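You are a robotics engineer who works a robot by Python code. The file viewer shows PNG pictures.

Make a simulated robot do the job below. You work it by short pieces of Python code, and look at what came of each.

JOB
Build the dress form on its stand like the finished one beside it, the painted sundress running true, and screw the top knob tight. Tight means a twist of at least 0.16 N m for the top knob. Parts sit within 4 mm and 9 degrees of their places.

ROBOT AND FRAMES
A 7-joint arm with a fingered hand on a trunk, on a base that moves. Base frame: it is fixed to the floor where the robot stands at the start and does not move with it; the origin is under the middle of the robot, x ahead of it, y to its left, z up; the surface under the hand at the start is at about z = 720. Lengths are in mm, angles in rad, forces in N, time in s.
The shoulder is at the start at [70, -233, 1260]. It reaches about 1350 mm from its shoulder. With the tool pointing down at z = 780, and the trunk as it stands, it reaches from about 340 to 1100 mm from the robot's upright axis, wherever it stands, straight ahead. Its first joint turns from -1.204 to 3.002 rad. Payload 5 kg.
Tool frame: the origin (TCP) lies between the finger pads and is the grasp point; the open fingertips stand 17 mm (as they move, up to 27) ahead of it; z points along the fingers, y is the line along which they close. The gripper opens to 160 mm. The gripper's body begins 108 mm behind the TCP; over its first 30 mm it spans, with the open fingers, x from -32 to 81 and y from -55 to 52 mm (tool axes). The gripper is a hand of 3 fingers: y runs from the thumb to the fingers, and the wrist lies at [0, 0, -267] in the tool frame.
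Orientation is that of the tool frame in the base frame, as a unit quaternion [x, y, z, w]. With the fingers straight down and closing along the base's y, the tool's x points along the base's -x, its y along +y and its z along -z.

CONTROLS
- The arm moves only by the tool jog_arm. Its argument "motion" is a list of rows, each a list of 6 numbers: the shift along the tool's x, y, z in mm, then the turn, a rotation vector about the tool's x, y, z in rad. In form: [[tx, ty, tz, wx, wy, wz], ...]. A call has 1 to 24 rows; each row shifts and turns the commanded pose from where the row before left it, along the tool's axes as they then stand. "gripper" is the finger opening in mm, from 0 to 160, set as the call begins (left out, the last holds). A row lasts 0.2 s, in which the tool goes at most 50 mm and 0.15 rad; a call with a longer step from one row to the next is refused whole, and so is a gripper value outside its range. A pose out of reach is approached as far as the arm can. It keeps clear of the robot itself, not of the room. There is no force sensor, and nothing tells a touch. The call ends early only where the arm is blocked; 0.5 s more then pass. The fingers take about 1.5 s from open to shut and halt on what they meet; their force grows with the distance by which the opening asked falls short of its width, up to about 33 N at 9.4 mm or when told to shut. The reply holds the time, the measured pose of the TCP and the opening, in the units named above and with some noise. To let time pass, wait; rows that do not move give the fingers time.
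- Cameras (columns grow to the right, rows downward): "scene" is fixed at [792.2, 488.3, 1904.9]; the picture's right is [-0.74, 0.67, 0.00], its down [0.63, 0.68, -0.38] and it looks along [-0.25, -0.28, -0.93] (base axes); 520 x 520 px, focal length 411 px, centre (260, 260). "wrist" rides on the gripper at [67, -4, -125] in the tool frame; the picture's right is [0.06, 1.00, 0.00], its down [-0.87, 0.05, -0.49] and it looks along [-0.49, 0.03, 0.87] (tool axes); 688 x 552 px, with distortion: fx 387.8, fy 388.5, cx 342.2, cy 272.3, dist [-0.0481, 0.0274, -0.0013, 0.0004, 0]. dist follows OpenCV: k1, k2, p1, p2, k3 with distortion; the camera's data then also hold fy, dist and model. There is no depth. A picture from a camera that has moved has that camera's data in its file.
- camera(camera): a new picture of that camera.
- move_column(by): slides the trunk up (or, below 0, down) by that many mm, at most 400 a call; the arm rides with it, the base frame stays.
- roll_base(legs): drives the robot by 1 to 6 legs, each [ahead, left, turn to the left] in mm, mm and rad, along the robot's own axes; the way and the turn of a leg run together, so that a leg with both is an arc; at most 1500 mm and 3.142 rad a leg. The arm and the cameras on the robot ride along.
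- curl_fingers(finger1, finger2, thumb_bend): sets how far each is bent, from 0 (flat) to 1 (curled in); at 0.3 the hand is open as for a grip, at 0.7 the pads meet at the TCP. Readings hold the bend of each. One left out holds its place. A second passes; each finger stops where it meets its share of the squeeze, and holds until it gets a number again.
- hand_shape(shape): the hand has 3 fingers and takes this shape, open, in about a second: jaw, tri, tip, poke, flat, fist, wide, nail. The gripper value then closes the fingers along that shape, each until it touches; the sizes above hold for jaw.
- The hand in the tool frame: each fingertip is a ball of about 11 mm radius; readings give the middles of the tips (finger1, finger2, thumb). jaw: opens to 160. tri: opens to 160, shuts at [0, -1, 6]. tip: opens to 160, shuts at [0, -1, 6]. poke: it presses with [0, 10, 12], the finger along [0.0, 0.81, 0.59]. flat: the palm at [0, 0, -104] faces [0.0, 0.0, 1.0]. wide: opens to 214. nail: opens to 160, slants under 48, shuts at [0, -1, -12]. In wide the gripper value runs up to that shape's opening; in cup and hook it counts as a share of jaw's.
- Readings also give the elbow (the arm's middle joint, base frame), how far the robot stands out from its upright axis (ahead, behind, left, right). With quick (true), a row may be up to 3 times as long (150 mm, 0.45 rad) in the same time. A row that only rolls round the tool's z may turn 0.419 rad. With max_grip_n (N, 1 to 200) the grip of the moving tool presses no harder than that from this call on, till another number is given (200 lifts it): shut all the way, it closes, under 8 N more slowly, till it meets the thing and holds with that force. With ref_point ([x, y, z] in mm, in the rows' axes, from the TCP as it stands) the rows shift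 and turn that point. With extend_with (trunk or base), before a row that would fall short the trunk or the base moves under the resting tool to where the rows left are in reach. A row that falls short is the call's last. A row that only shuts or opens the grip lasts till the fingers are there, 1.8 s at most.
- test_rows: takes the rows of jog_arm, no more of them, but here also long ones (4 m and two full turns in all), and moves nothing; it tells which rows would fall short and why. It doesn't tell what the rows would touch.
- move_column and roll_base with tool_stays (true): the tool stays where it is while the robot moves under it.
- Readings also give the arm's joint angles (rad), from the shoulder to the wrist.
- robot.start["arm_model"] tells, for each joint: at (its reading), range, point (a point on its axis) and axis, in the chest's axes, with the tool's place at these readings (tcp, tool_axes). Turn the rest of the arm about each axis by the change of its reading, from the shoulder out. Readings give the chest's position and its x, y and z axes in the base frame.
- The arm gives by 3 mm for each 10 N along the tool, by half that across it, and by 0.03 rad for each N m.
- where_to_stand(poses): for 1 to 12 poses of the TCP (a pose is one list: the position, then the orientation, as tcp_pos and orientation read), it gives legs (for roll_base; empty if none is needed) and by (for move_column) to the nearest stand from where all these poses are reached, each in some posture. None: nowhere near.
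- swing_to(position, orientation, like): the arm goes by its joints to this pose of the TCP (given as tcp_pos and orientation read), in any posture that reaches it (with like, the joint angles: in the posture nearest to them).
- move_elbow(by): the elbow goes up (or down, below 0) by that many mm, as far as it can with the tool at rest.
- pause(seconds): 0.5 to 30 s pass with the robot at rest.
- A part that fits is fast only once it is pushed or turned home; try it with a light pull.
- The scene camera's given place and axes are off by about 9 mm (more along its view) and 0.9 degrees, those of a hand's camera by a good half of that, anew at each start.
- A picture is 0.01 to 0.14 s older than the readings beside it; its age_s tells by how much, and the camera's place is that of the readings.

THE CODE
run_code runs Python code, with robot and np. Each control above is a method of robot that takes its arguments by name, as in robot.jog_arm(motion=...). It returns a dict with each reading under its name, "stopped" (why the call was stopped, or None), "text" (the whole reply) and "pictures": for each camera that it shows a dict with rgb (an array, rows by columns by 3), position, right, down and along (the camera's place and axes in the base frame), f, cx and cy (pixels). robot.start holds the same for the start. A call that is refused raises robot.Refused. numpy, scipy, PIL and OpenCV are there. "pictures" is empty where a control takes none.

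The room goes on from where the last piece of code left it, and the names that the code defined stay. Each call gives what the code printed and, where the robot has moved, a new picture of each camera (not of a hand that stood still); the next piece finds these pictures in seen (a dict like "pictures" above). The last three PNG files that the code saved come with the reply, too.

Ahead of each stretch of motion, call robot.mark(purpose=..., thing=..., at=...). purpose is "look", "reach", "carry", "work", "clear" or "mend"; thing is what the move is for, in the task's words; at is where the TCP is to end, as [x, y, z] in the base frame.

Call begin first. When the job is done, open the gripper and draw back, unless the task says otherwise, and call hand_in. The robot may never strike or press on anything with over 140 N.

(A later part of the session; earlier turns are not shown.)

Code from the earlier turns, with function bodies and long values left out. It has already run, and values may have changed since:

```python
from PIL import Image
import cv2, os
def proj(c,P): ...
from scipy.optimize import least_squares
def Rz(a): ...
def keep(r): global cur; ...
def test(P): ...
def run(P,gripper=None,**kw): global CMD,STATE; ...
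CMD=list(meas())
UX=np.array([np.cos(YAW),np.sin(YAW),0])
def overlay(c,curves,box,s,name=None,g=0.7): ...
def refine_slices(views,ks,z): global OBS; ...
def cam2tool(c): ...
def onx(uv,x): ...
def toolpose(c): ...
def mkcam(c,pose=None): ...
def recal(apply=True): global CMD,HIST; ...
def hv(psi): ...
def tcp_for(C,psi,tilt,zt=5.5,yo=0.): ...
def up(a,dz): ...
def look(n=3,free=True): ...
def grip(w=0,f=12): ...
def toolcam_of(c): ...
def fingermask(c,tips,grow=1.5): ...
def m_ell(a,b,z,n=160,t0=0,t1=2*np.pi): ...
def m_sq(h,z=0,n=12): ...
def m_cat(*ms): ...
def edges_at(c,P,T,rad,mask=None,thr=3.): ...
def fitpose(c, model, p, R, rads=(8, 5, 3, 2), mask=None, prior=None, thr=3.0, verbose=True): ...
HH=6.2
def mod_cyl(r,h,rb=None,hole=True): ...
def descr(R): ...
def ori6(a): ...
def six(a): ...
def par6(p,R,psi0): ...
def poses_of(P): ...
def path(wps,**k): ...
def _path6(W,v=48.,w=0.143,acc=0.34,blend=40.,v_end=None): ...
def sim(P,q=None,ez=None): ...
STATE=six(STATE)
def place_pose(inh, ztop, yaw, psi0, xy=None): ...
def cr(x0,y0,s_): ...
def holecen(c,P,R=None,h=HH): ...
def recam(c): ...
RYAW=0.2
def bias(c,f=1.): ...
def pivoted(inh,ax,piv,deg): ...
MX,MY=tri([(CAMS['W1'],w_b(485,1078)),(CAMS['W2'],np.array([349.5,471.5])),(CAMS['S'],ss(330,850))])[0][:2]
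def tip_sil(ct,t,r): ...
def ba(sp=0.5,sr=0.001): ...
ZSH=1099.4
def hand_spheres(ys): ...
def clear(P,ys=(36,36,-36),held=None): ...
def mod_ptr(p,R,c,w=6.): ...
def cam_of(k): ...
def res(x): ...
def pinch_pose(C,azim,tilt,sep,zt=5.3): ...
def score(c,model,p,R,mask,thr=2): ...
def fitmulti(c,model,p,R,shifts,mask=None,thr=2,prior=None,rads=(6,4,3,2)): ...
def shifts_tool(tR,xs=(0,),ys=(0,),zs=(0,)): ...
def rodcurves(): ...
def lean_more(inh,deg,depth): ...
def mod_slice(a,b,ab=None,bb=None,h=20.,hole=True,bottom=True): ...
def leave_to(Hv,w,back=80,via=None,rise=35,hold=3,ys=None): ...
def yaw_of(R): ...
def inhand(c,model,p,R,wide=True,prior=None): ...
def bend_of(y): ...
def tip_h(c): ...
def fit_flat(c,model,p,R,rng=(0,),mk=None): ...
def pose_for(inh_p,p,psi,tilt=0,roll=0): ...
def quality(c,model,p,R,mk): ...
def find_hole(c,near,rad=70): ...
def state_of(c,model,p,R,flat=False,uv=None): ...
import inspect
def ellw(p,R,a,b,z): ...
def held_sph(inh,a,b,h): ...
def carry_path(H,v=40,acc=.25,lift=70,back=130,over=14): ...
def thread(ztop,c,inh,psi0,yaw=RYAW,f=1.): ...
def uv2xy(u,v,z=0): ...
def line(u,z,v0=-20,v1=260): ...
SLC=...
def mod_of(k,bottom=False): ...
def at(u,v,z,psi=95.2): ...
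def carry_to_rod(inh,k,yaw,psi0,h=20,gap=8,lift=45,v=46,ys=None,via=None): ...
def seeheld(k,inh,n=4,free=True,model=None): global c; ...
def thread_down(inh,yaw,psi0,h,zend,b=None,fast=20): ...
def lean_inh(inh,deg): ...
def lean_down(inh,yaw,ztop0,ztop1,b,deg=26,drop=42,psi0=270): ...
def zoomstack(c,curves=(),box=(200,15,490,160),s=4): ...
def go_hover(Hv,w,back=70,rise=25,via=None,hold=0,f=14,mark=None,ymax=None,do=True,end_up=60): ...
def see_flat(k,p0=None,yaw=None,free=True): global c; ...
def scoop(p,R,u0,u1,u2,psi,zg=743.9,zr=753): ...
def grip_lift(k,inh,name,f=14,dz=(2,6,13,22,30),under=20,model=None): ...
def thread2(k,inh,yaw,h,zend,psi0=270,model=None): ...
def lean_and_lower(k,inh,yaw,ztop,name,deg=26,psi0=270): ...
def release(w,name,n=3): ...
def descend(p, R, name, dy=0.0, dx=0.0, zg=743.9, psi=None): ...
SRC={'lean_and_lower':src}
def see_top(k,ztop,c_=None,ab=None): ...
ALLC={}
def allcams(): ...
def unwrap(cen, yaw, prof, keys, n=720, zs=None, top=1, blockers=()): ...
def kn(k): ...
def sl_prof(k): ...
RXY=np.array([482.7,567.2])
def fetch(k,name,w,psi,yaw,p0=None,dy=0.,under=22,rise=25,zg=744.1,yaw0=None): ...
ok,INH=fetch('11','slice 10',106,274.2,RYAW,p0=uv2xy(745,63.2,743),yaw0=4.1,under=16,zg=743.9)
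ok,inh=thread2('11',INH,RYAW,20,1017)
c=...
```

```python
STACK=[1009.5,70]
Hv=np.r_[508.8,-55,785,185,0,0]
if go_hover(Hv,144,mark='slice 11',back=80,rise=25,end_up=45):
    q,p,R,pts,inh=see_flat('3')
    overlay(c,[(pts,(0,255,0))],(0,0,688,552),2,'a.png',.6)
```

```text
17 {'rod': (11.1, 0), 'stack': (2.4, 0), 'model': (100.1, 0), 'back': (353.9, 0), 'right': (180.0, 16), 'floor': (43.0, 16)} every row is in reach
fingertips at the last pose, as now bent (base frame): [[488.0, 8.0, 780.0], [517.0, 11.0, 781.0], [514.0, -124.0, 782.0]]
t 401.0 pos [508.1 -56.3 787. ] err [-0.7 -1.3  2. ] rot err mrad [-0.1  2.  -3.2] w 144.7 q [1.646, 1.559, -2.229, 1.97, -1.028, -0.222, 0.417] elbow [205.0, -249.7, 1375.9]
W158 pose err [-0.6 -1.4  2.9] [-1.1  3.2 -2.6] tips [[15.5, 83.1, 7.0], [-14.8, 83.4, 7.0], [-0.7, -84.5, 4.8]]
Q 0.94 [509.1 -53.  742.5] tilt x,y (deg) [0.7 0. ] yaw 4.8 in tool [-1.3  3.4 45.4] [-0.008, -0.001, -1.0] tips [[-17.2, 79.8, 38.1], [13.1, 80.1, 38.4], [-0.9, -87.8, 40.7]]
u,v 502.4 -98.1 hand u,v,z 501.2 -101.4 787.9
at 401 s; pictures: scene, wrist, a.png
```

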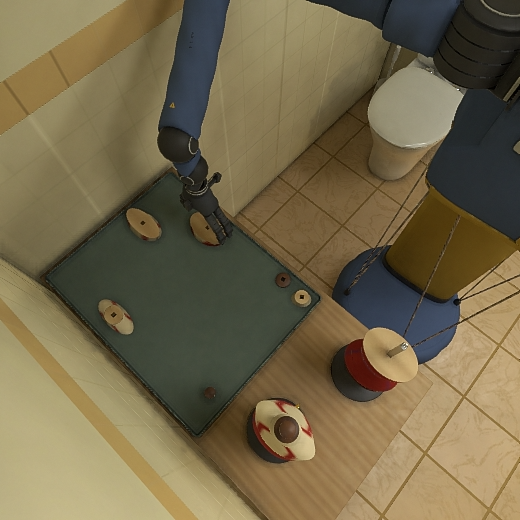

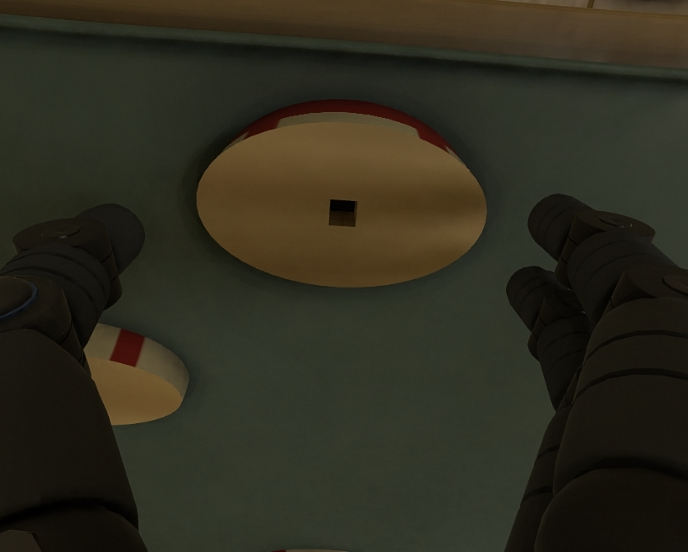

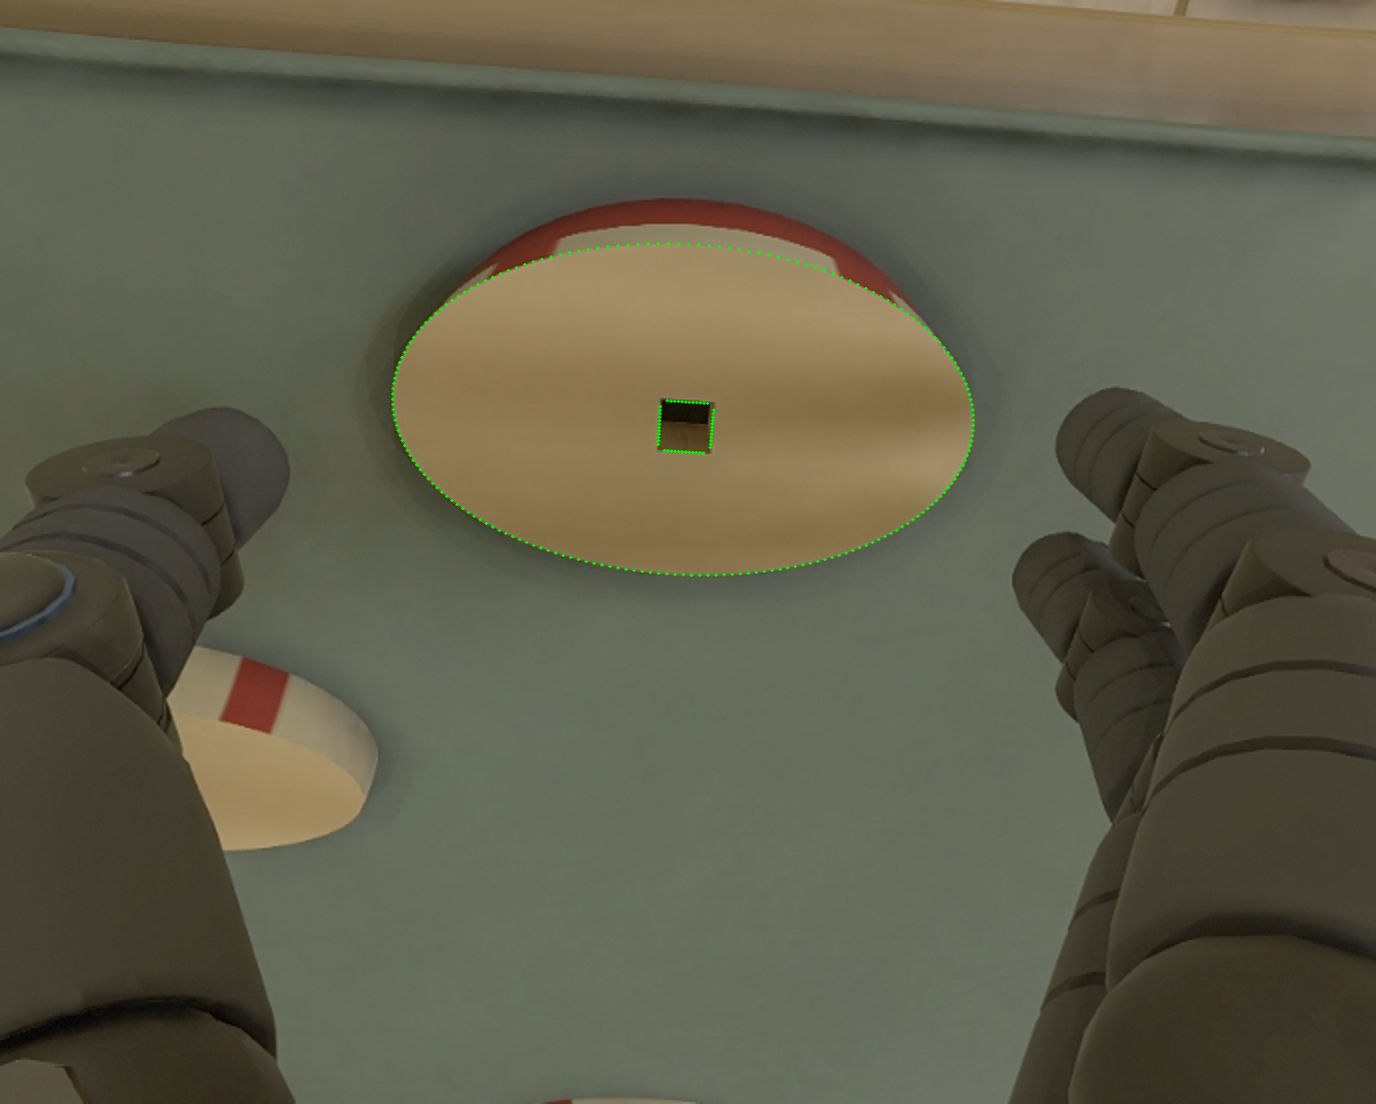

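```python
descend(p,R,'slice 11',dy=1.5,zg=742.8,psi=yaw_of(R)+180)
q,p,R,pts,inh=see_flat('3',p,yaw_of(R),free=False)
ok=False
if q>.85 and inh[0][2]<2 and abs(inh[0][0])<2.5:
    ok,INH=grip_lift('3',inh,'slice 11',under=2*40.65-112);print(cur['fingertips'],ok)
    print([(INH[1].T@(np.array(t)-INH[0])).round(1).tolist() for t in cur['fingertips']])
if ok:
    H,P,ok,cl=carry_to_rod(INH,'3',RYAW+180,360,v=46);print(ok,H)
```

```text
t 402.7 pos [509.1 -54.6 741.6] err [-0.7 -1.5  1.7] rot err mrad [-0.1  2.   0.4] w 144.7 q [1.55, 1.503, -2.239, 1.923, -0.918, -0.23, 0.41] elbow [232.0, -242.4, 1367.9]
W159 pose err [ 0.2 -1.9  1.8] [-1.4  2.8  0.4] tips [[15.5, 83.1, 7.0], [-14.8, 83.4, 7.0], [-0.7, -84.5, 4.8]]
Q 0.90 [510.  -54.2 742.6] tilt x,y (deg) [0.7 0.2] yaw 4.6 in tool [-0.   0.8 -1. ] [-0.009, 0.001, -1.0] tips [[-15.7, 82.2, -8.0], [14.6, 82.6, -7.8], [1.0, -85.3, -5.9]]
u,v 503.2 -99.3 hand u,v,z 503.1 -100.1 741.7
t 404.0 w 128.1 tips [[14.2, 72.9, 7.3], [-15.1, 73.1, 7.1], [0.2, -75.6, 6.0]] bend [0.38, 0.39, 0.38] None
t 405.5 pos [509.2 -54.6 770.4] err [-0.6 -1.5  0.5] rot err mrad [-0.1  2.   0.4] w 127.3 q [1.578, 1.541, -2.192, 1.958, -0.998, -0.227, 0.417] elbow [211.6, -248.7, 1366.8]
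W160 pose err [-0.3 -1.4  1.6] [-2.   2.3  1.3] tips [[14.2, 72.9, 7.3], [-15.1, 73.1, 7.1], [0.2, -75.6, 6.0]]
Q 0.89 rel rod [  26.4 -620.  -342.6] top 772.6 tilt x,y (deg) [0.9 0.4] yaw 4.5 in tool [ 0.2  1.5 -1.2] slip [ 0.2  0.7 -0.2] [0.1 0.3 0.1] w 127.3
[[14.2, 72.9, 7.3], [-15.1, 73.1, 7.1], [0.2, -75.6, 6.0]] True
[[-14.3, 71.3, -8.4], [15.0, 71.7, -7.8], [0.5, -77.1, -7.4]]
24 {'rod': (10.3, 21), 'stack': (107.7, 17), 'model': (146.9, 16), 'back': (353.9, 23), 'right': (193.0, 0), 'floor': (39.7, 0)} every row is in reach
fingertips at the last pose, as now bent (base frame): [[497.0, 496.0, 1135.0], [467.0, 495.0, 1136.0], [481.0, 644.0, 1136.0]]
True [ 482.6  568.5 1142.   360.5    0.8   -0.2]
at 406 s; pictures: scene, wrist
```

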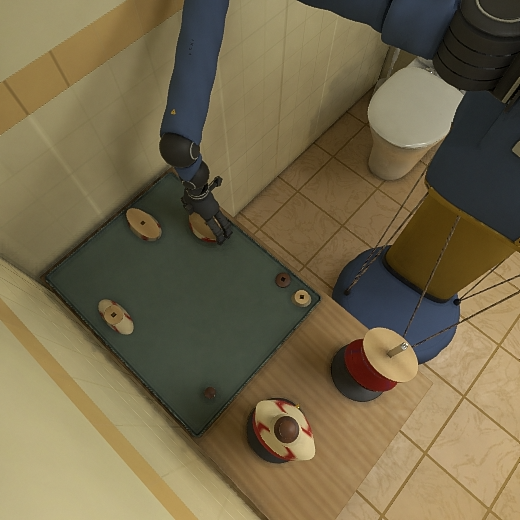

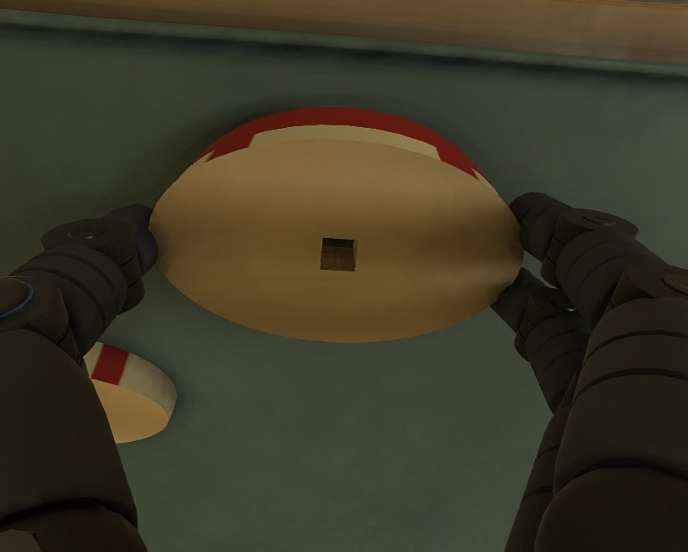

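```python
robot.mark(purpose='carry',thing='slice 11',at=H[:3].tolist());run(P)
q,p,R,pts,inh=seeheld('3',INH)
def over_stud(k,inh,yaw,h,psi0,model=None,gap=3):
    e=(CMD[0]-c['tool'][0])[:2];b=np.r_[.55*e+.45*np.array([.8,-.1]),0,0,0,0]
    G=place_pose(inh,ZSH+h+gap,yaw,psi0,xy=RXY)+b;d=STATE[2]-G[2];rows=[]
    for f,g in((.6,.2),(1,.5),(1,.8),(1,1.)):
        a=STATE+(G-STATE)*f;a[2]=STATE[2]-d*g;rows.append(a)
    run(np.array(rows))
    return seeheld(k,inh,model=model)
if q>.75 and np.linalg.norm(inh[0]-INH[0])<2.5:
    INH=inh
    q,p,R,pts,inh=over_stud('3',INH,RYAW+180,20,360)
    u=proj(c,p)[0].astype(int)
    overlay(c,[(pts,(0,255,0))]+rodcurves(),(u[0]-50,u[1]-50,u[0]+50,u[1]+50),10,'a.png',.5)
```

```text
t 411.4 pos [ 482.4  569.  1142.9] err [-0.2  0.5  0.9] rot err mrad [-2.6 -4.   3. ] w 127.3 q [2.079, 0.415, -1.862, 2.346, -1.196, 0.286, -1.087] elbow [573.9, 176.8, 1642.7]
W161 pose err [-0.5  0.7  0.7] [-2.2 -4.2  2.3] tips [[14.2, 72.9, 7.3], [-15.1, 73.1, 7.1], [0.2, -75.6, 6.0]]
Q 0.78 [ 482.2  567.9 1144. ] tilt x,y (deg) [-0.2  0.4] yaw -179.4 in tool [ 0.2  1.3 -1.2] [-0.013, -0.001, -1.0] tips [[-14.0, 71.6, -8.8], [15.3, 71.8, -8.2], [0.2, -76.9, -7.2]]
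Q 0.78 rel rod [-0.6  0.9 28.8] top 1144.0 tilt x,y (deg) [-0.2  0.4] yaw -179.4 in tool [ 0.2  1.3 -1.2] slip [-0.  -0.2 -0.1] [-0.2 -0.  -0.2] w 127.3
t 412.5 pos [ 483.1  568.6 1121.3] err [-0.1  0.5  0.1] rot err mrad [-6.8 -3.5  7.1] w 127.3 q [2.046, 0.41, -1.88, 2.346, -1.192, 0.243, -1.089] elbow [583.2, 182.6, 1626.0]
W162 pose err [-0.8  0.5  0.2] [-6.7 -2.7  6. ] tips [[14.2, 72.9, 7.3], [-15.1, 73.1, 7.1], [0.2, -75.6, 6.0]]
Q 0.79 [ 482.6  567.3 1122.6] tilt x,y (deg) [-0.1  0.3] yaw -179.5 in tool [ 0.1  1.3 -1.2] [-0.012, 0.0, -1.0] tips [[-14.1, 71.6, -8.7], [15.2, 71.8, -8.1], [0.2, -76.9, -7.2]]
Q 0.79 rel rod [-0.2  0.3  7.4] top 1122.6 tilt x,y (deg) [-0.1  0.3] yaw -179.5 in tool [ 0.1  1.3 -1.2] slip [-0.  0.  0.] [ 0.1 -0.1  0. ] w 127.3
at 413 s; pictures: scene, wrist, a.png
```

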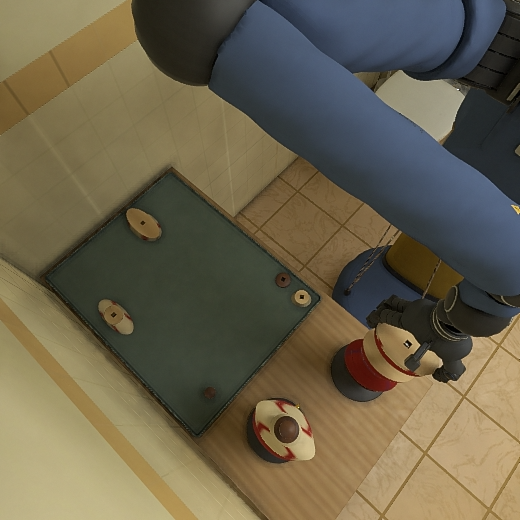

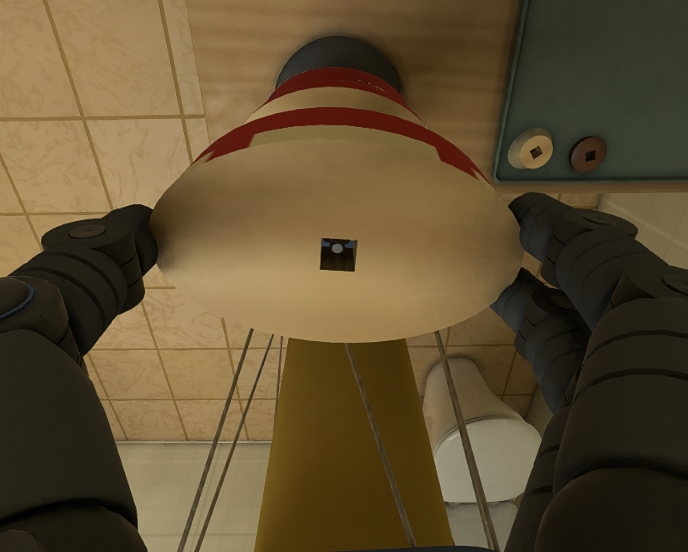

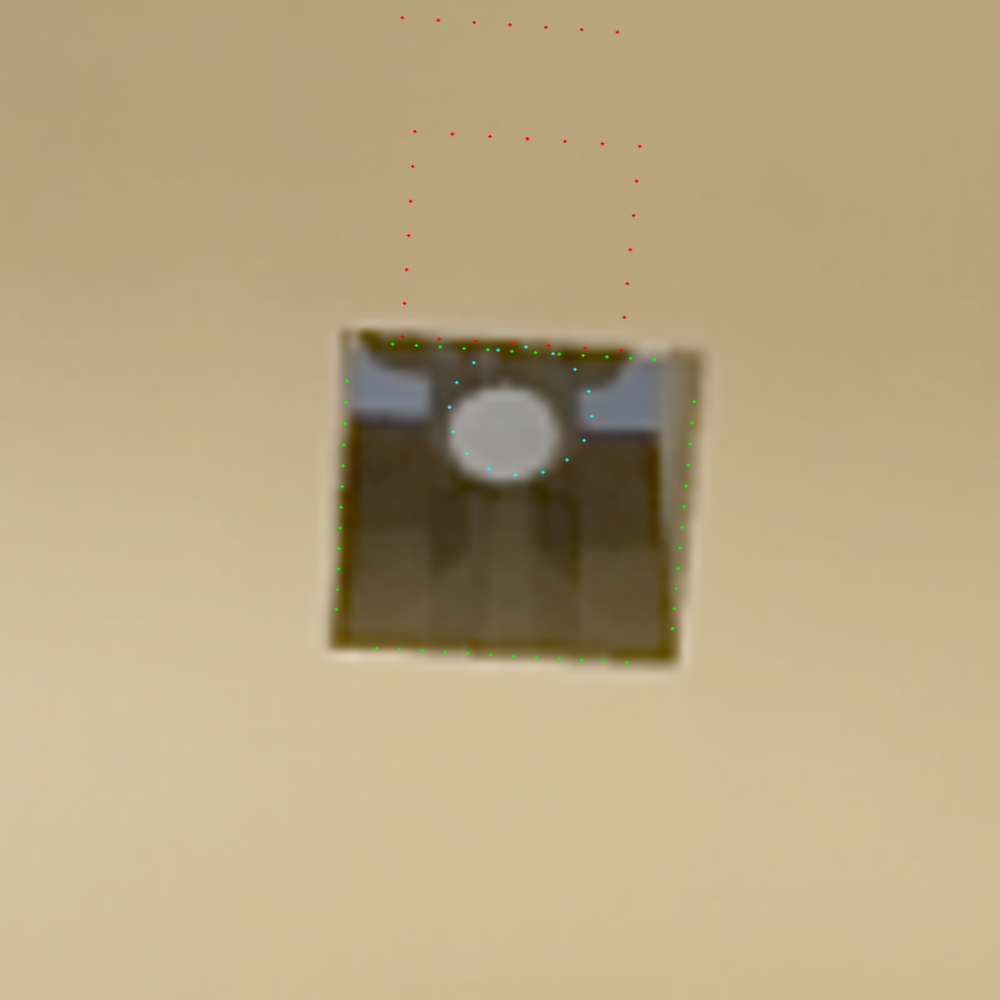

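```python
def slide_to(dx,z0,zend):
    A=STATE+np.r_[dx,0,0,0,0];z=z0;rows=[]
    for s in(.6,1.6,3,4.5,8,13,17,20,20,20,20,20,20,20):
        if z<=zend+1e-6:break
        z=max(z-min(s,max(4,(z-zend)*.62)),zend);rows.append(up(A,z-z0))
    run(np.array(rows))
slide_to([-.6,.3],p[2],1029.5)
q,p,R,pts,inh=seeheld('3',INH,free=False,model=mod_slice(68.2,40.65,hole=False))
if abs(p[2]-1029.5)<3:
    release(150,'slice 11',3)
    c=look(free=False)
    p,R,pts=see_top('3',1029.)
```

```text
t 415.0 pos [ 481.9  568.  1028.9] err [-0.7 -0.4  0.8] rot err mrad [-6.8 -3.5  5.1] w 126.9 q [1.916, 0.374, -1.976, 2.327, -1.159, 0.061, -1.103] elbow [610.8, 203.9, 1560.6]
W163 pose err [-1.1 -0.5  0.8] [-6.5 -3.5  4.4] tips [[14.2, 72.9, 7.3], [-15.4, 72.4, 7.5], [0.2, -75.6, 6.0]]
Q 0.81 rel rod [ -1.2  -0.3 -85.1] top 1030.1 tilt x,y (deg) [-0.3  0.3] yaw -179.6 in tool [ 0.1  1.1 -1.2] slip [-0.1 -0.2  0. ] [0.  0.1 0.1] w 126.9
released 416.6 150.6 [[14.7, 85.7, 6.1], [-14.8, 84.6, 7.1], [-0.5, -87.2, 5.0]]
W164 pose err [-1.1 -0.9  0.2] [-3.1 -0.5 -0.8] tips [[14.7, 85.7, 6.1], [-14.8, 84.6, 7.1], [-0.5, -87.2, 5.0]]
fit n 177 med 0.11 inl 0.96 sd [0.  0.5 0.1 0.8 0.1 0.7]
top [ 481.7  566.9 1029.1] tilt x,y (deg) [-0.7  0.4] yaw -0.2
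at 417 s; pictures: scene, wrist
```

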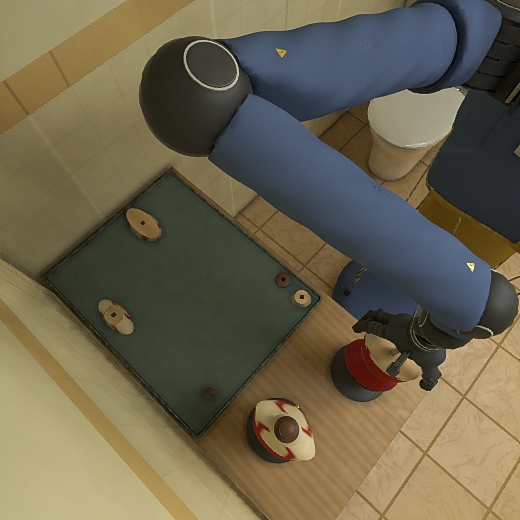

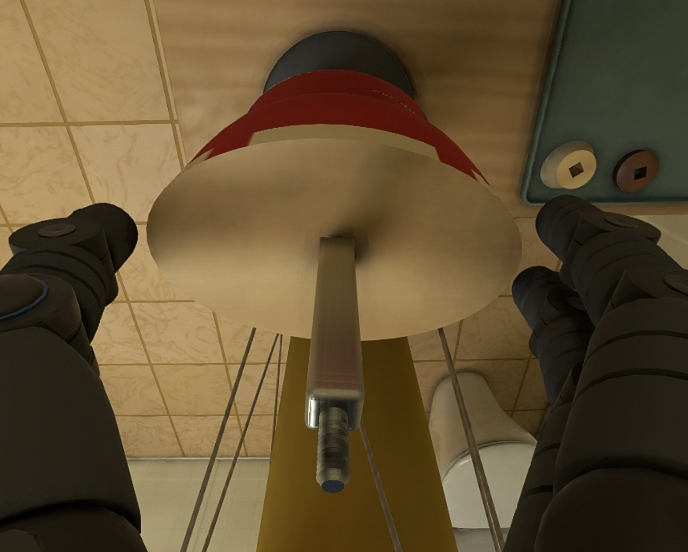

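```python
STACK=[1029.5,70];allcams()
def fit_shape(keys,x0,curves,rads=(8,5,3,2),thr=2.,prior=None):
    # curves(x,c) -> world points, tangents
    x=np.array(x0,float);pr=np.array(prior if prior is not None else np.full(len(x),20.))
    for rad in rads:
        D=[]
        for k in keys:
            cc=ALLC[k];P,T,idx=curves(x,cc,None);E,N,ok=edges_at(cc,P,T,rad,cc['mk'],thr);D.append((cc,idx,ok,E[ok],N[ok]))
        def res(y):
            o=[]
            for cc,idx,ok,E,N in D:
                if ok.sum()==0:continue
                P,_,_=curves(y,cc,idx);d=((proj(cc,P[ok])-E)*N).sum(1);sc=max(.4,rad/4);o.append(np.sign(d)*np.sqrt(np.log1p((d/sc)**2)))
            return np.r_[np.concatenate(o),(y-np.array(x0))/pr]
        x=least_squares(res,x).x
    return x,[int(d[2].sum()) for d in D]
def loft_curves(x,cc,idx):
    cx,cy,z,yw,a,b,ab,bb=x;R=Rz(np.radians(yw));p=np.array([cx,cy,z])
    Pt,Tt=m_ell(a,b,0,120);Pb,Tb=m_ell(ab,bb,-20,120);Ph,Th=m_sq(HH)
    if idx is None:
        e=R.T@(cc['position']-p);n=np.cross(Tb,Pt-Pb);n/=np.linalg.norm(n,axis=1)[:,None];v=e-Pb;v/=np.linalg.norm(v,axis=1)[:,None];idx=(n*v).sum(1)>.15
    return np.vstack([Pt,Pb[idx],Ph])@R.T+p,np.vstack([Tt,Tb[idx],Th])@R.T,idx
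for ks in(['W106'],['W121'],['W106','W121','W158','W115']):
    x2,n=fit_shape(ks,[648,-203,743,5,71,32,68.2,40.65],loft_curves,prior=[20,20,1,10,5,5,.5,.5]);print(ks,x2.round(1),n)
ims=[]
for k in('W106','W121'):
    cc=ALLC[k];P,_,_=loft_curves(x2,cc,None);u=proj(cc,x2[:3])[0];x0=0 if u[0]<344 else 688-230
    ims.append(overlay(cc,[(P,(0,255,0))],(x0,0,x0+230,330),3,None,.5))
Image.fromarray(np.hstack(ims)).save('a.png')
ks=['W79','W80','W128','W57','W65','W121','W41']
x10,n=fit_shape(ks,[889,-22,743,5,29,26,71,32],loft_curves,prior=[20,20,1,10,5,5,5,5]);print(x10.round(1),n)
ims=[]
for k in ks[:6]:
    cc=ALLC[k];P,_,_=loft_curves(x10,cc,None);u=np.clip(proj(cc,x10[:3]-[0,0,10])[0],[115,115],[688-115,552-115]).astype(int)
    ims.append(overlay(cc,[(P,(0,255,0))],(u[0]-115,u[1]-115,u[0]+115,u[1]+115),2,None,.5))
Image.fromarray(np.vstack([np.hstack(ims[:3]),np.hstack(ims[3:])])).save('b.png')
```

```text
['W106'] [ 649.  -204.3  743.6    4.8   70.    31.    67.4   40. ] [112]
['W121'] [ 648.5 -204.2  742.6    4.8   70.3   31.2   68.    40.5] [71]
['W106', 'W121', 'W158', 'W115'] [ 649.2 -204.3  743.4    4.8   70.1   31.1   67.6   40.1] [112, 70, 45, 108]
[888.6 -21.6 743.6   4.5  30.   25.   70.2  30.8] [215, 201, 202, 124, 183, 42, 131]
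at 417 s; pictures: a.png, b.png
```

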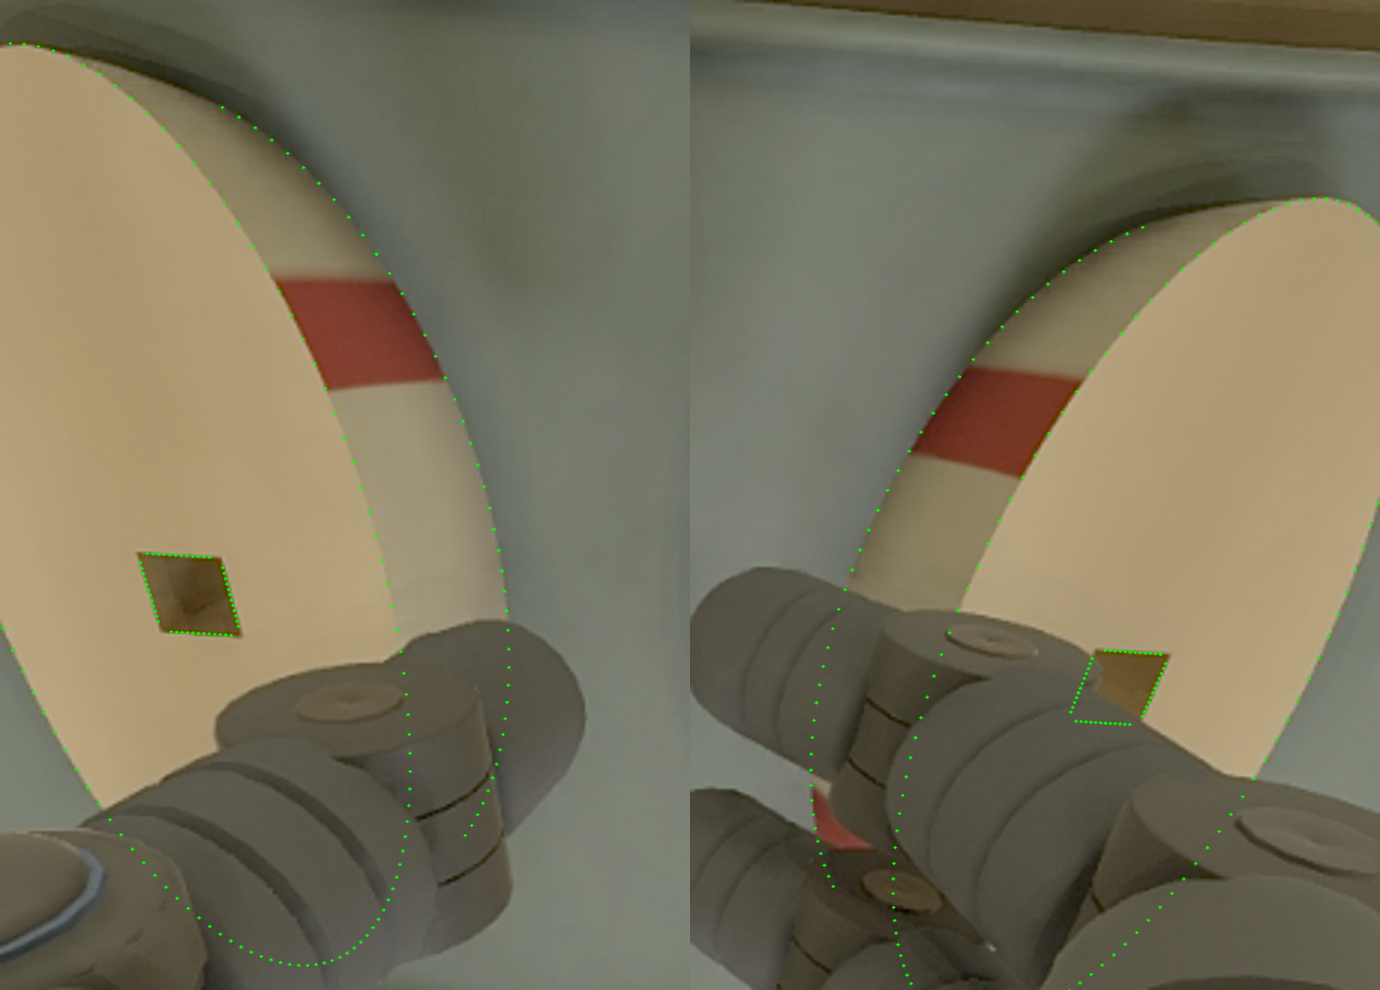

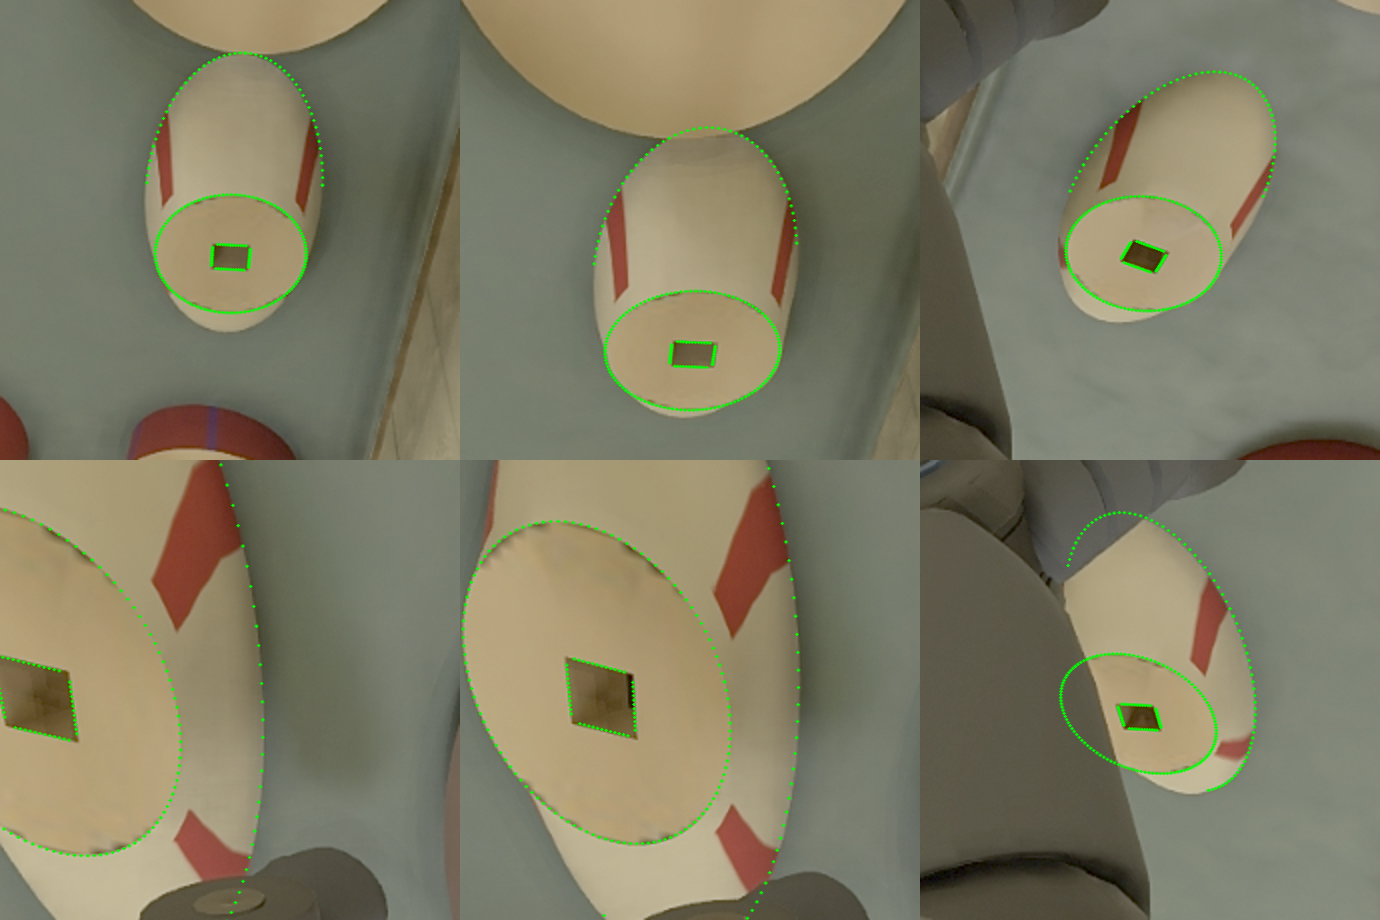

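```python
SLC['2']=(70.1,31.1,67.8,40.3,(649.1,-204.3),4.8,None);SLC['10']=(30,25,70.1,31.,(888.6,-21.6),4.5,None)
def straps(cen,yaw,prof,k,zs):
    im,src=unwrap(np.array(cen),yaw,prof,[k],n=2880,zs=np.array(zs))
    im=im.astype(float);ok=(im.sum(-1)>0).all(0);red=(im[...,0]/(im[...,1]+1)).mean(0)
    out=[];m=(red>1.6)&ok;i=0
    lab=np.diff(np.r_[0,m,0]);s=np.where(lab==1)[0];e=np.where(lab==-1)[0]
    for a,b in zip(s,e):
        if b-a>40 and b-a<200 and a>8 and b<2872 and ok[a-8] and ok[b+8]: out.append((round(a/8,1),round(b/8,1)))
    return out
for name,cen,yw,prof,zs,ks in(
  ('2',(649.1,-204.3),4.8,[(723.4,67.8,40.3),(743.4,70.1,31.1)],[735,733,731],list(ALLC)),
  ('3',(509.1,-53.3),4.8,[(723.4,65.5,47.4),(743.4,68.2,40.65)],[742,741,740],[k for k in ALLC if kn(k)<=158]),
  ('10',(888.6,-21.6),4.5,[(723.4,70.1,31.),(743.4,30,25)],[726.5,726,725.5],list(ALLC)),
  ('model',(MX,MY),4,[(1030,67.8,40.3),(1050,70.1,31.1)],[1042,1040,1038],list(ALLC))):
    print(name)
    for k in ks:
        cc=ALLC[k];d=np.linalg.norm(cc['position']-np.r_[cen,zs[0]])
        if d>(420 if name=='model' else 330):continue
        o=straps(cen,yw,prof,k,zs)
        if o:print('  ',k,int(d),o)
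```

```text
2
   W106 226 [(np.float64(206.9), np.float64(221.4))]
   W107 187 [(np.float64(206.6), np.float64(221.2))]
   W108 211 [(np.float64(207.8), np.float64(222.6))]
   W121 231 [(np.float64(318.9), np.float64(333.2))]
   W122 198 [(np.float64(318.1), np.float64(332.5))]
   W123 220 [(np.float64(319.4), np.float64(333.8))]
3
   W88 281 [(np.float64(29.6), np.float64(44.0)), (np.float64(140.4), np.float64(154.0))]
   W89 259 [(np.float64(27.6), np.float64(41.9)), (np.float64(138.1), np.float64(151.6))]
   W90 275 [(np.float64(27.4), np.float64(41.8)), (np.float64(139.2), np.float64(153.4))]
   W106 284 [(np.float64(208.0), np.float64(221.9)), (np.float64(318.4), np.float64(332.6))]
   W107 258 [(np.float64(208.8), np.float64(222.5)), (np.float64(319.0), np.float64(333.2))]
   W108 276 [(np.float64(208.9), np.float64(222.6)), (np.float64(318.9), np.float64(333.0))]
   W137 221 [(np.float64(319.4), np.float64(333.4))]
   W139 211 [(np.float64(319.4), np.float64(333.5))]
   W158 184 [(np.float64(139.2), np.float64(153.2)), (np.float64(206.5), np.float64(220.6))]
10
   W41 214 [(np.float64(208.5), np.float64(223.9))]
   W49 220 [(np.float64(137.2), np.float64(152.2))]
   W57 202 [(np.float64(208.0), np.float64(223.2))]
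   W60 195 [(np.float64(207.9), np.float64(223.2))]
   W65 209 [(np.float64(207.6), np.float64(222.9))]
   W66 209 [(np.float64(207.6), np.float64(222.9))]
   W71 208 [(np.float64(207.6), np.float64(223.0))]
   W79 288 [(np.float64(28.1), np.float64(42.6)), (np.float64(139.2), np.float64(153.4))]
   W80 264 [(np.float64(25.4), np.float64(40.5)), (np.float64(138.0), np.float64(151.6))]
   W81 281 [(np.float64(25.2), np.float64(40.4)), (np.float64(145.0), np.float64(152.0))]
   W121 318 [(np.float64(137.1), np.float64(151.9))]
   W128 301 [(np.float64(206.2), np.float64(220.8)), (np.float64(318.1), np.float64(332.5))]
   W129 274 [(np.float64(207.2), np.float64(221.1))]
   W130 291 [(np.float64(210.2), np.float64(223.1)), (np.float64(319.8), np.float64(334.2))]
model
   W0 352 [(np.float64(208.1), np.float64(222.8))]
   W2 415 [(np.float64(141.5), np.float64(155.4)), (np.float64(209.1), np.float64(224.2))]
   W33 415 [(np.float64(141.4), np.float64(155.1)), (np.float64(208.6), np.float64(223.6))]
   W34 394 [(np.float64(141.0), np.float64(154.9))]
at 417 s; pictures: none, as the robot has not moved
```

```python
def topface(k,key,cen,yaw,z=743.2,s=2,ab=None):
    a,b=ab or SLC[k][:2];xs=np.arange(-55,55,1/s);ys=np.arange(75,-75,-1/s);Xg,Yg=np.meshgrid(xs,ys)
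    Pw=np.stack([Xg,Yg,0*Xg],-1)@Rz(np.radians(yaw)).T+np.r_[cen[:2],z];cc=ALLC[key]
    uv=proj(cc,Pw.reshape(-1,3)).reshape(Xg.shape+(2,)).astype(np.float32)
    im=cv2.remap(cc['rgb'],uv[...,0],uv[...,1],cv2.INTER_LINEAR).astype(float)
    m=((Xg/(b-1.5))**2+(Yg/(a-1.5))**2<1)&~((abs(Xg)<8)&(abs(Yg)<8))&(cv2.remap(cc['mk'],uv[...,0],uv[...,1],cv2.INTER_NEAREST)==0)&(im.sum(-1)>0)
    return im,m
TF=[('13','W79',(876.4,134.2),185.2),('6','W88',(494.4,108),184.8),('9','W115',(625.6,119.6),185.6),('3','W158',(509.1,-53),184.8),('14','W97',(735.6,291.4),4.8),('1','W106',(522.4,-214.3),4.7),
('4','W121',(776.1,-193.1),4.8),('7','W128',(903.2,-196.4),31.1),('5','W137',(625.6,-42.8),8.1),('12','W144',(608.6,279.7),4.7),('11','W151',(737.6,129.3),4.5),('2','W106',(649.1,-204.3),4.8),('2','W121',(649.1,-204.3),4.8),('10','W65',(888.6,-21.6),4.5),('10','W128',(888.6,-21.6),4.5),('2','W4',(649.1,-204.3),4.8)]
tiles=[]
for k,key,cen,yw in TF:
    im,m=topface(k,key,np.array(cen),yw)
    r_=np.log(im[...,0]+1)-np.log(im[...,2]+1);g_=np.log(im.mean(-1)+1)
    def nz(v): v=cv2.GaussianBlur(v*m,(0,0),1.5)/np.maximum(cv2.GaussianBlur(m*1.,(0,0),1.5),1e-3);return np.where(m,np.clip(128+(v-np.median(v[m]))*900,0,255),0).astype(np.uint8)
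    t=nz(g_).copy();cv2.putText(t,k,(3,18),0,.6,255,1);tiles.append(t)
Image.fromarray(np.vstack([np.hstack(tiles[i:i+6]+[tiles[0]*0]*(6-len(tiles[i:i+6]))) for i in(0,6,12)])).save('a.png')
```

```text
at 417 s; pictures: a.png
```

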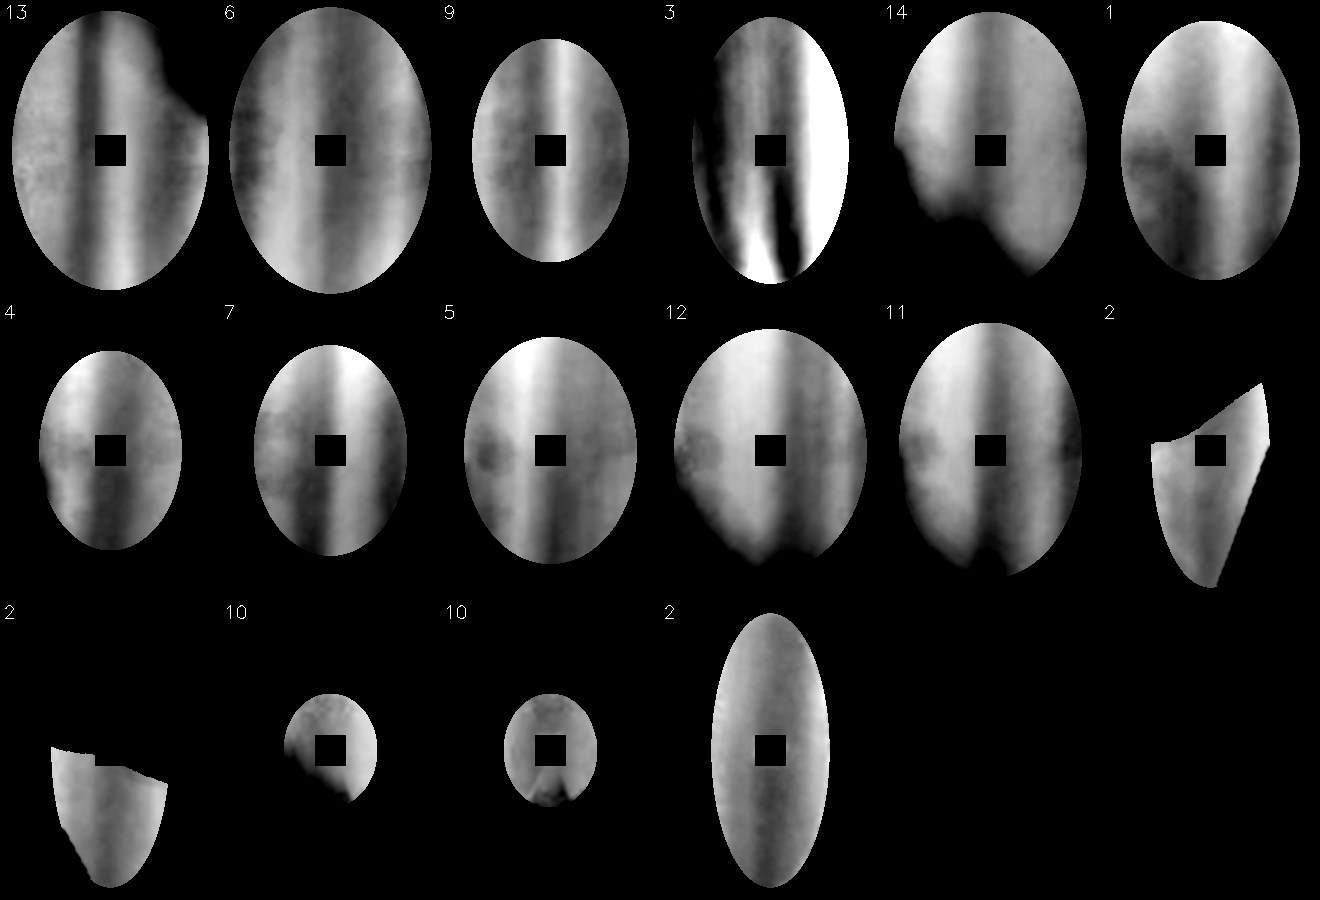

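```python
Hv=np.r_[uv2xy(628.4,-255.5,785),364.8,0,0]
if go_hover(Hv,143,mark='slice 12',back=92,rise=38,end_up=45):
    q,p,R,pts,inh=see_flat('2')
    lv=lambda v,z: np.array([uv2xy(u,v,z) for u in np.linspace(500,760,40)])
    overlay(c,[(pts,(0,255,0)),(lv(-340,722.4),(255,0,0)),(lv(-340,732.4),(255,255,0))],(0,0,688,552),2,'a.png',.6)
```

```text
21 {'rod': (22.8, 0), 'stack': (2.2, 0), 'model': (60.9, 3), 'back': (258.6, 20), 'right': (21.7, 20), 'floor': (43.3, 20)} every row is in reach
fingertips at the last pose, as now bent (base frame): [[671.0, -284.0, 782.0], [641.0, -286.0, 781.0], [641.0, -113.0, 782.0]]
t 421.9 pos [ 647.4 -201.1  788.5] err [-1.2 -2.5  3.5] rot err mrad [1.7 6.1 0.3] w 142.4 q [1.684, 1.408, -2.251, 1.494, -1.007, 0.052, -2.981] elbow [283.8, -224.1, 1382.2]
W165 pose err [-1.1 -2.8  3.4] [0.3 5.5 0.2] tips [[15.1, 82.4, 6.1], [-14.9, 82.1, 5.7], [-0.1, -83.2, 4.8]]
Q 0.97 [ 648.4 -204.4  744.3] tilt x,y (deg) [-0.1 -0. ] yaw 4.8 in tool [ 0.9  3.1 44.1] [-0.007, -0.0, -1.0] tips [[14.5, -79.3, 37.9], [-15.5, -79.0, 38.5], [-0.8, 86.3, 39.3]]
u,v 627.7 -261.2 hand u,v,z 627.0 -258.1 788.4
at 422 s; pictures: scene, wrist, a.png
```

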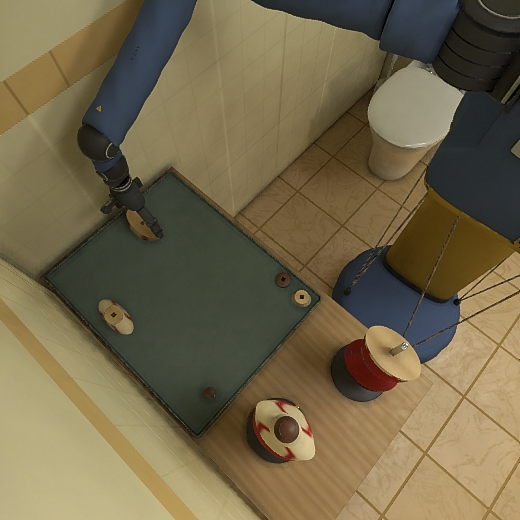

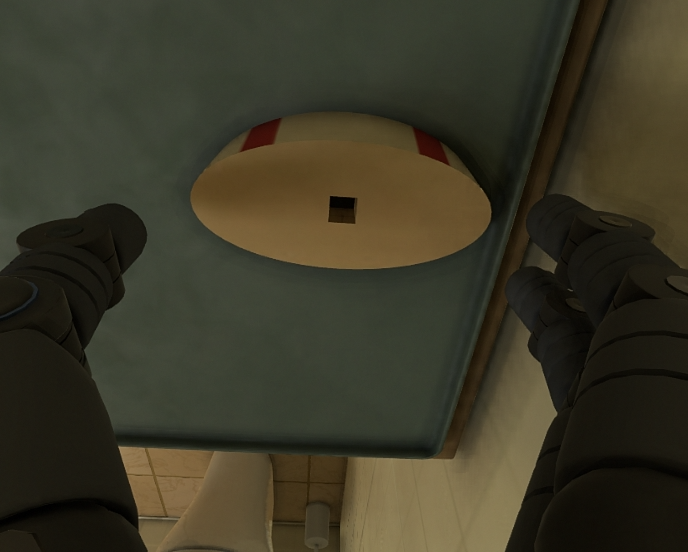

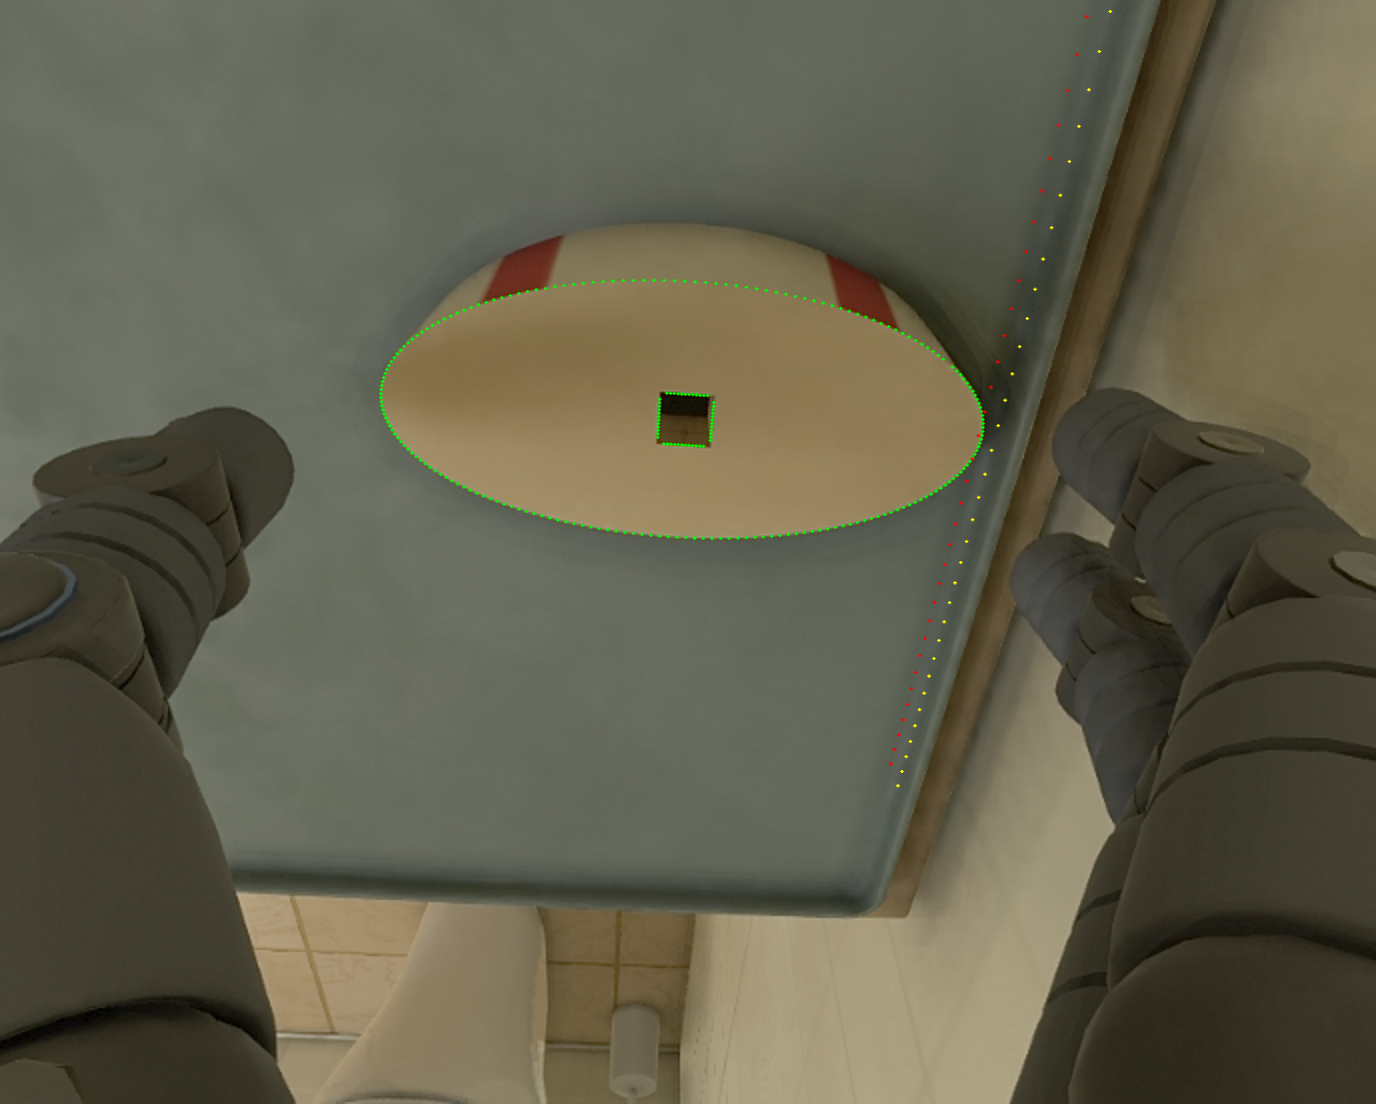

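```python
b=CMD[0]-c['tool'][0];u0=p@UX
def at(v,z): return np.r_[uv2xy(u0,v,z)+b,360+yaw_of(R),0,0]
w=[STATE,at(-256.2,753),at(-246.2,753),at(-250.2,746.5),at(-250.2,742.8)]
P=np.array([w[0]+(w[1]-w[0])*f for f in(.3,.65,.92)]+[w[1]+(w[2]-w[1])*f for f in(.03,.45,.88,1.,1.)]+[w[2]+(w[3]-w[2])*[.8,.8,.3,0,0,0],w[3],w[4]])
t=test(P)['text'];print(t[:80]);ok=False
if 'every row' in t:
    robot.mark(purpose='reach',thing='slice 12',at=P[-1,:3].tolist());run(P)
    q,p,R,pts,inh=see_flat('2',uv2xy(u0,-256,743),4.8,free=False)
    if q>.85 and inh[0][2]<2 and abs(inh[0][0])<2.5:
        inh=(inh[0]-[0,3,0],inh[1])
        ok,INH=grip_lift('2',inh,'slice 12',under=2*31.1-112);print(cur['fingertips'],ok)
        print([(INH[1].T@(np.array(t)-INH[0])).round(1).tolist() for t in cur['fingertips']])
if ok:
    H,P,ok,cl=carry_to_rod(INH,'2',RYAW,360,v=46);print(ok,H)
```

```text
every row is in reach
fingertips at the last pose, as now bent (base frame): [[6
t 424.4 pos [ 649.2 -191.   742.4] err [ 0.6 -0.3  3. ] rot err mrad [1.7 6.1 0.9] w 142.4 q [1.642, 1.361, -2.302, 1.475, -0.916, 0.068, -2.946] elbow [306.3, -217.8, 1365.3]
W166 pose err [ 0.6 -0.3  2.3] [0.9 4.4 1.6] tips [[15.1, 82.4, 6.1], [-14.9, 82.1, 5.7], [-0.1, -83.2, 4.8]]
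Q 0.93 [ 648.6 -194.8  743.8] tilt x,y (deg) [-0.2  0. ] yaw 5.3 in tool [-0.9  3.7 -2.1] [-0.008, -0.002, -1.0] tips [[15.3, -78.8, -8.5], [-14.7, -78.2, -7.8], [1.5, 86.9, -6.7]]
u,v 628.7 -251.7 hand u,v,z 629.7 -248.0 741.7
t 425.5 w 129.4 tips [[15.2, 73.9, 6.4], [-15.2, 73.8, 5.9], [0.0, -77.0, 4.8]] bend [0.38, 0.38, 0.38] None
t 427.1 pos [ 648.9 -191.1  772.1] err [ 0.3 -0.4  2.7] rot err mrad [1.7 6.1 0.9] w 128.0 q [1.696, 1.403, -2.265, 1.511, -1.004, 0.045, -2.962] elbow [286.9, -223.8, 1367.3]
W167 pose err [ 0.6 -0.5  3.2] [0.7 5.2 1.9] tips [[15.2, 73.9, 6.4], [-15.2, 73.8, 5.9], [0.0, -77.0, 4.8]]
Q 0.94 rel rod [ 165.9 -759.9 -340.4] top 774.8 tilt x,y (deg) [-0.1 -0.4] yaw 5.5 in tool [-0.7  1.7 -2.2] slip [ 0.2  0.9 -0.2] [ 0.4 -0.  -0.2] w 128.0
[[15.2, 73.9, 6.4], [-15.2, 73.8, 5.9], [0.0, -77.0, 4.8]] True
[[15.0, -72.5, -8.3], [-15.4, -72.0, -7.6], [1.6, 78.6, -7.5]]
22 {'rod': (8.9, 21), 'stack': (80.4, 15), 'model': (167.0, 16), 'back': (258.9, 0), 'right': (45.5, 0), 'floor': (38.5, 0)} every row is in reach
fingertips at the last pose, as now bent (base frame): [[497.0, 494.0, 1135.0], [467.0, 495.0, 1136.0], [483.0, 645.0, 1136.0]]
True [ 483.5  568.7 1140.9  359.5    0.4   -0.3]
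at 427 s; pictures: scene, wrist
```

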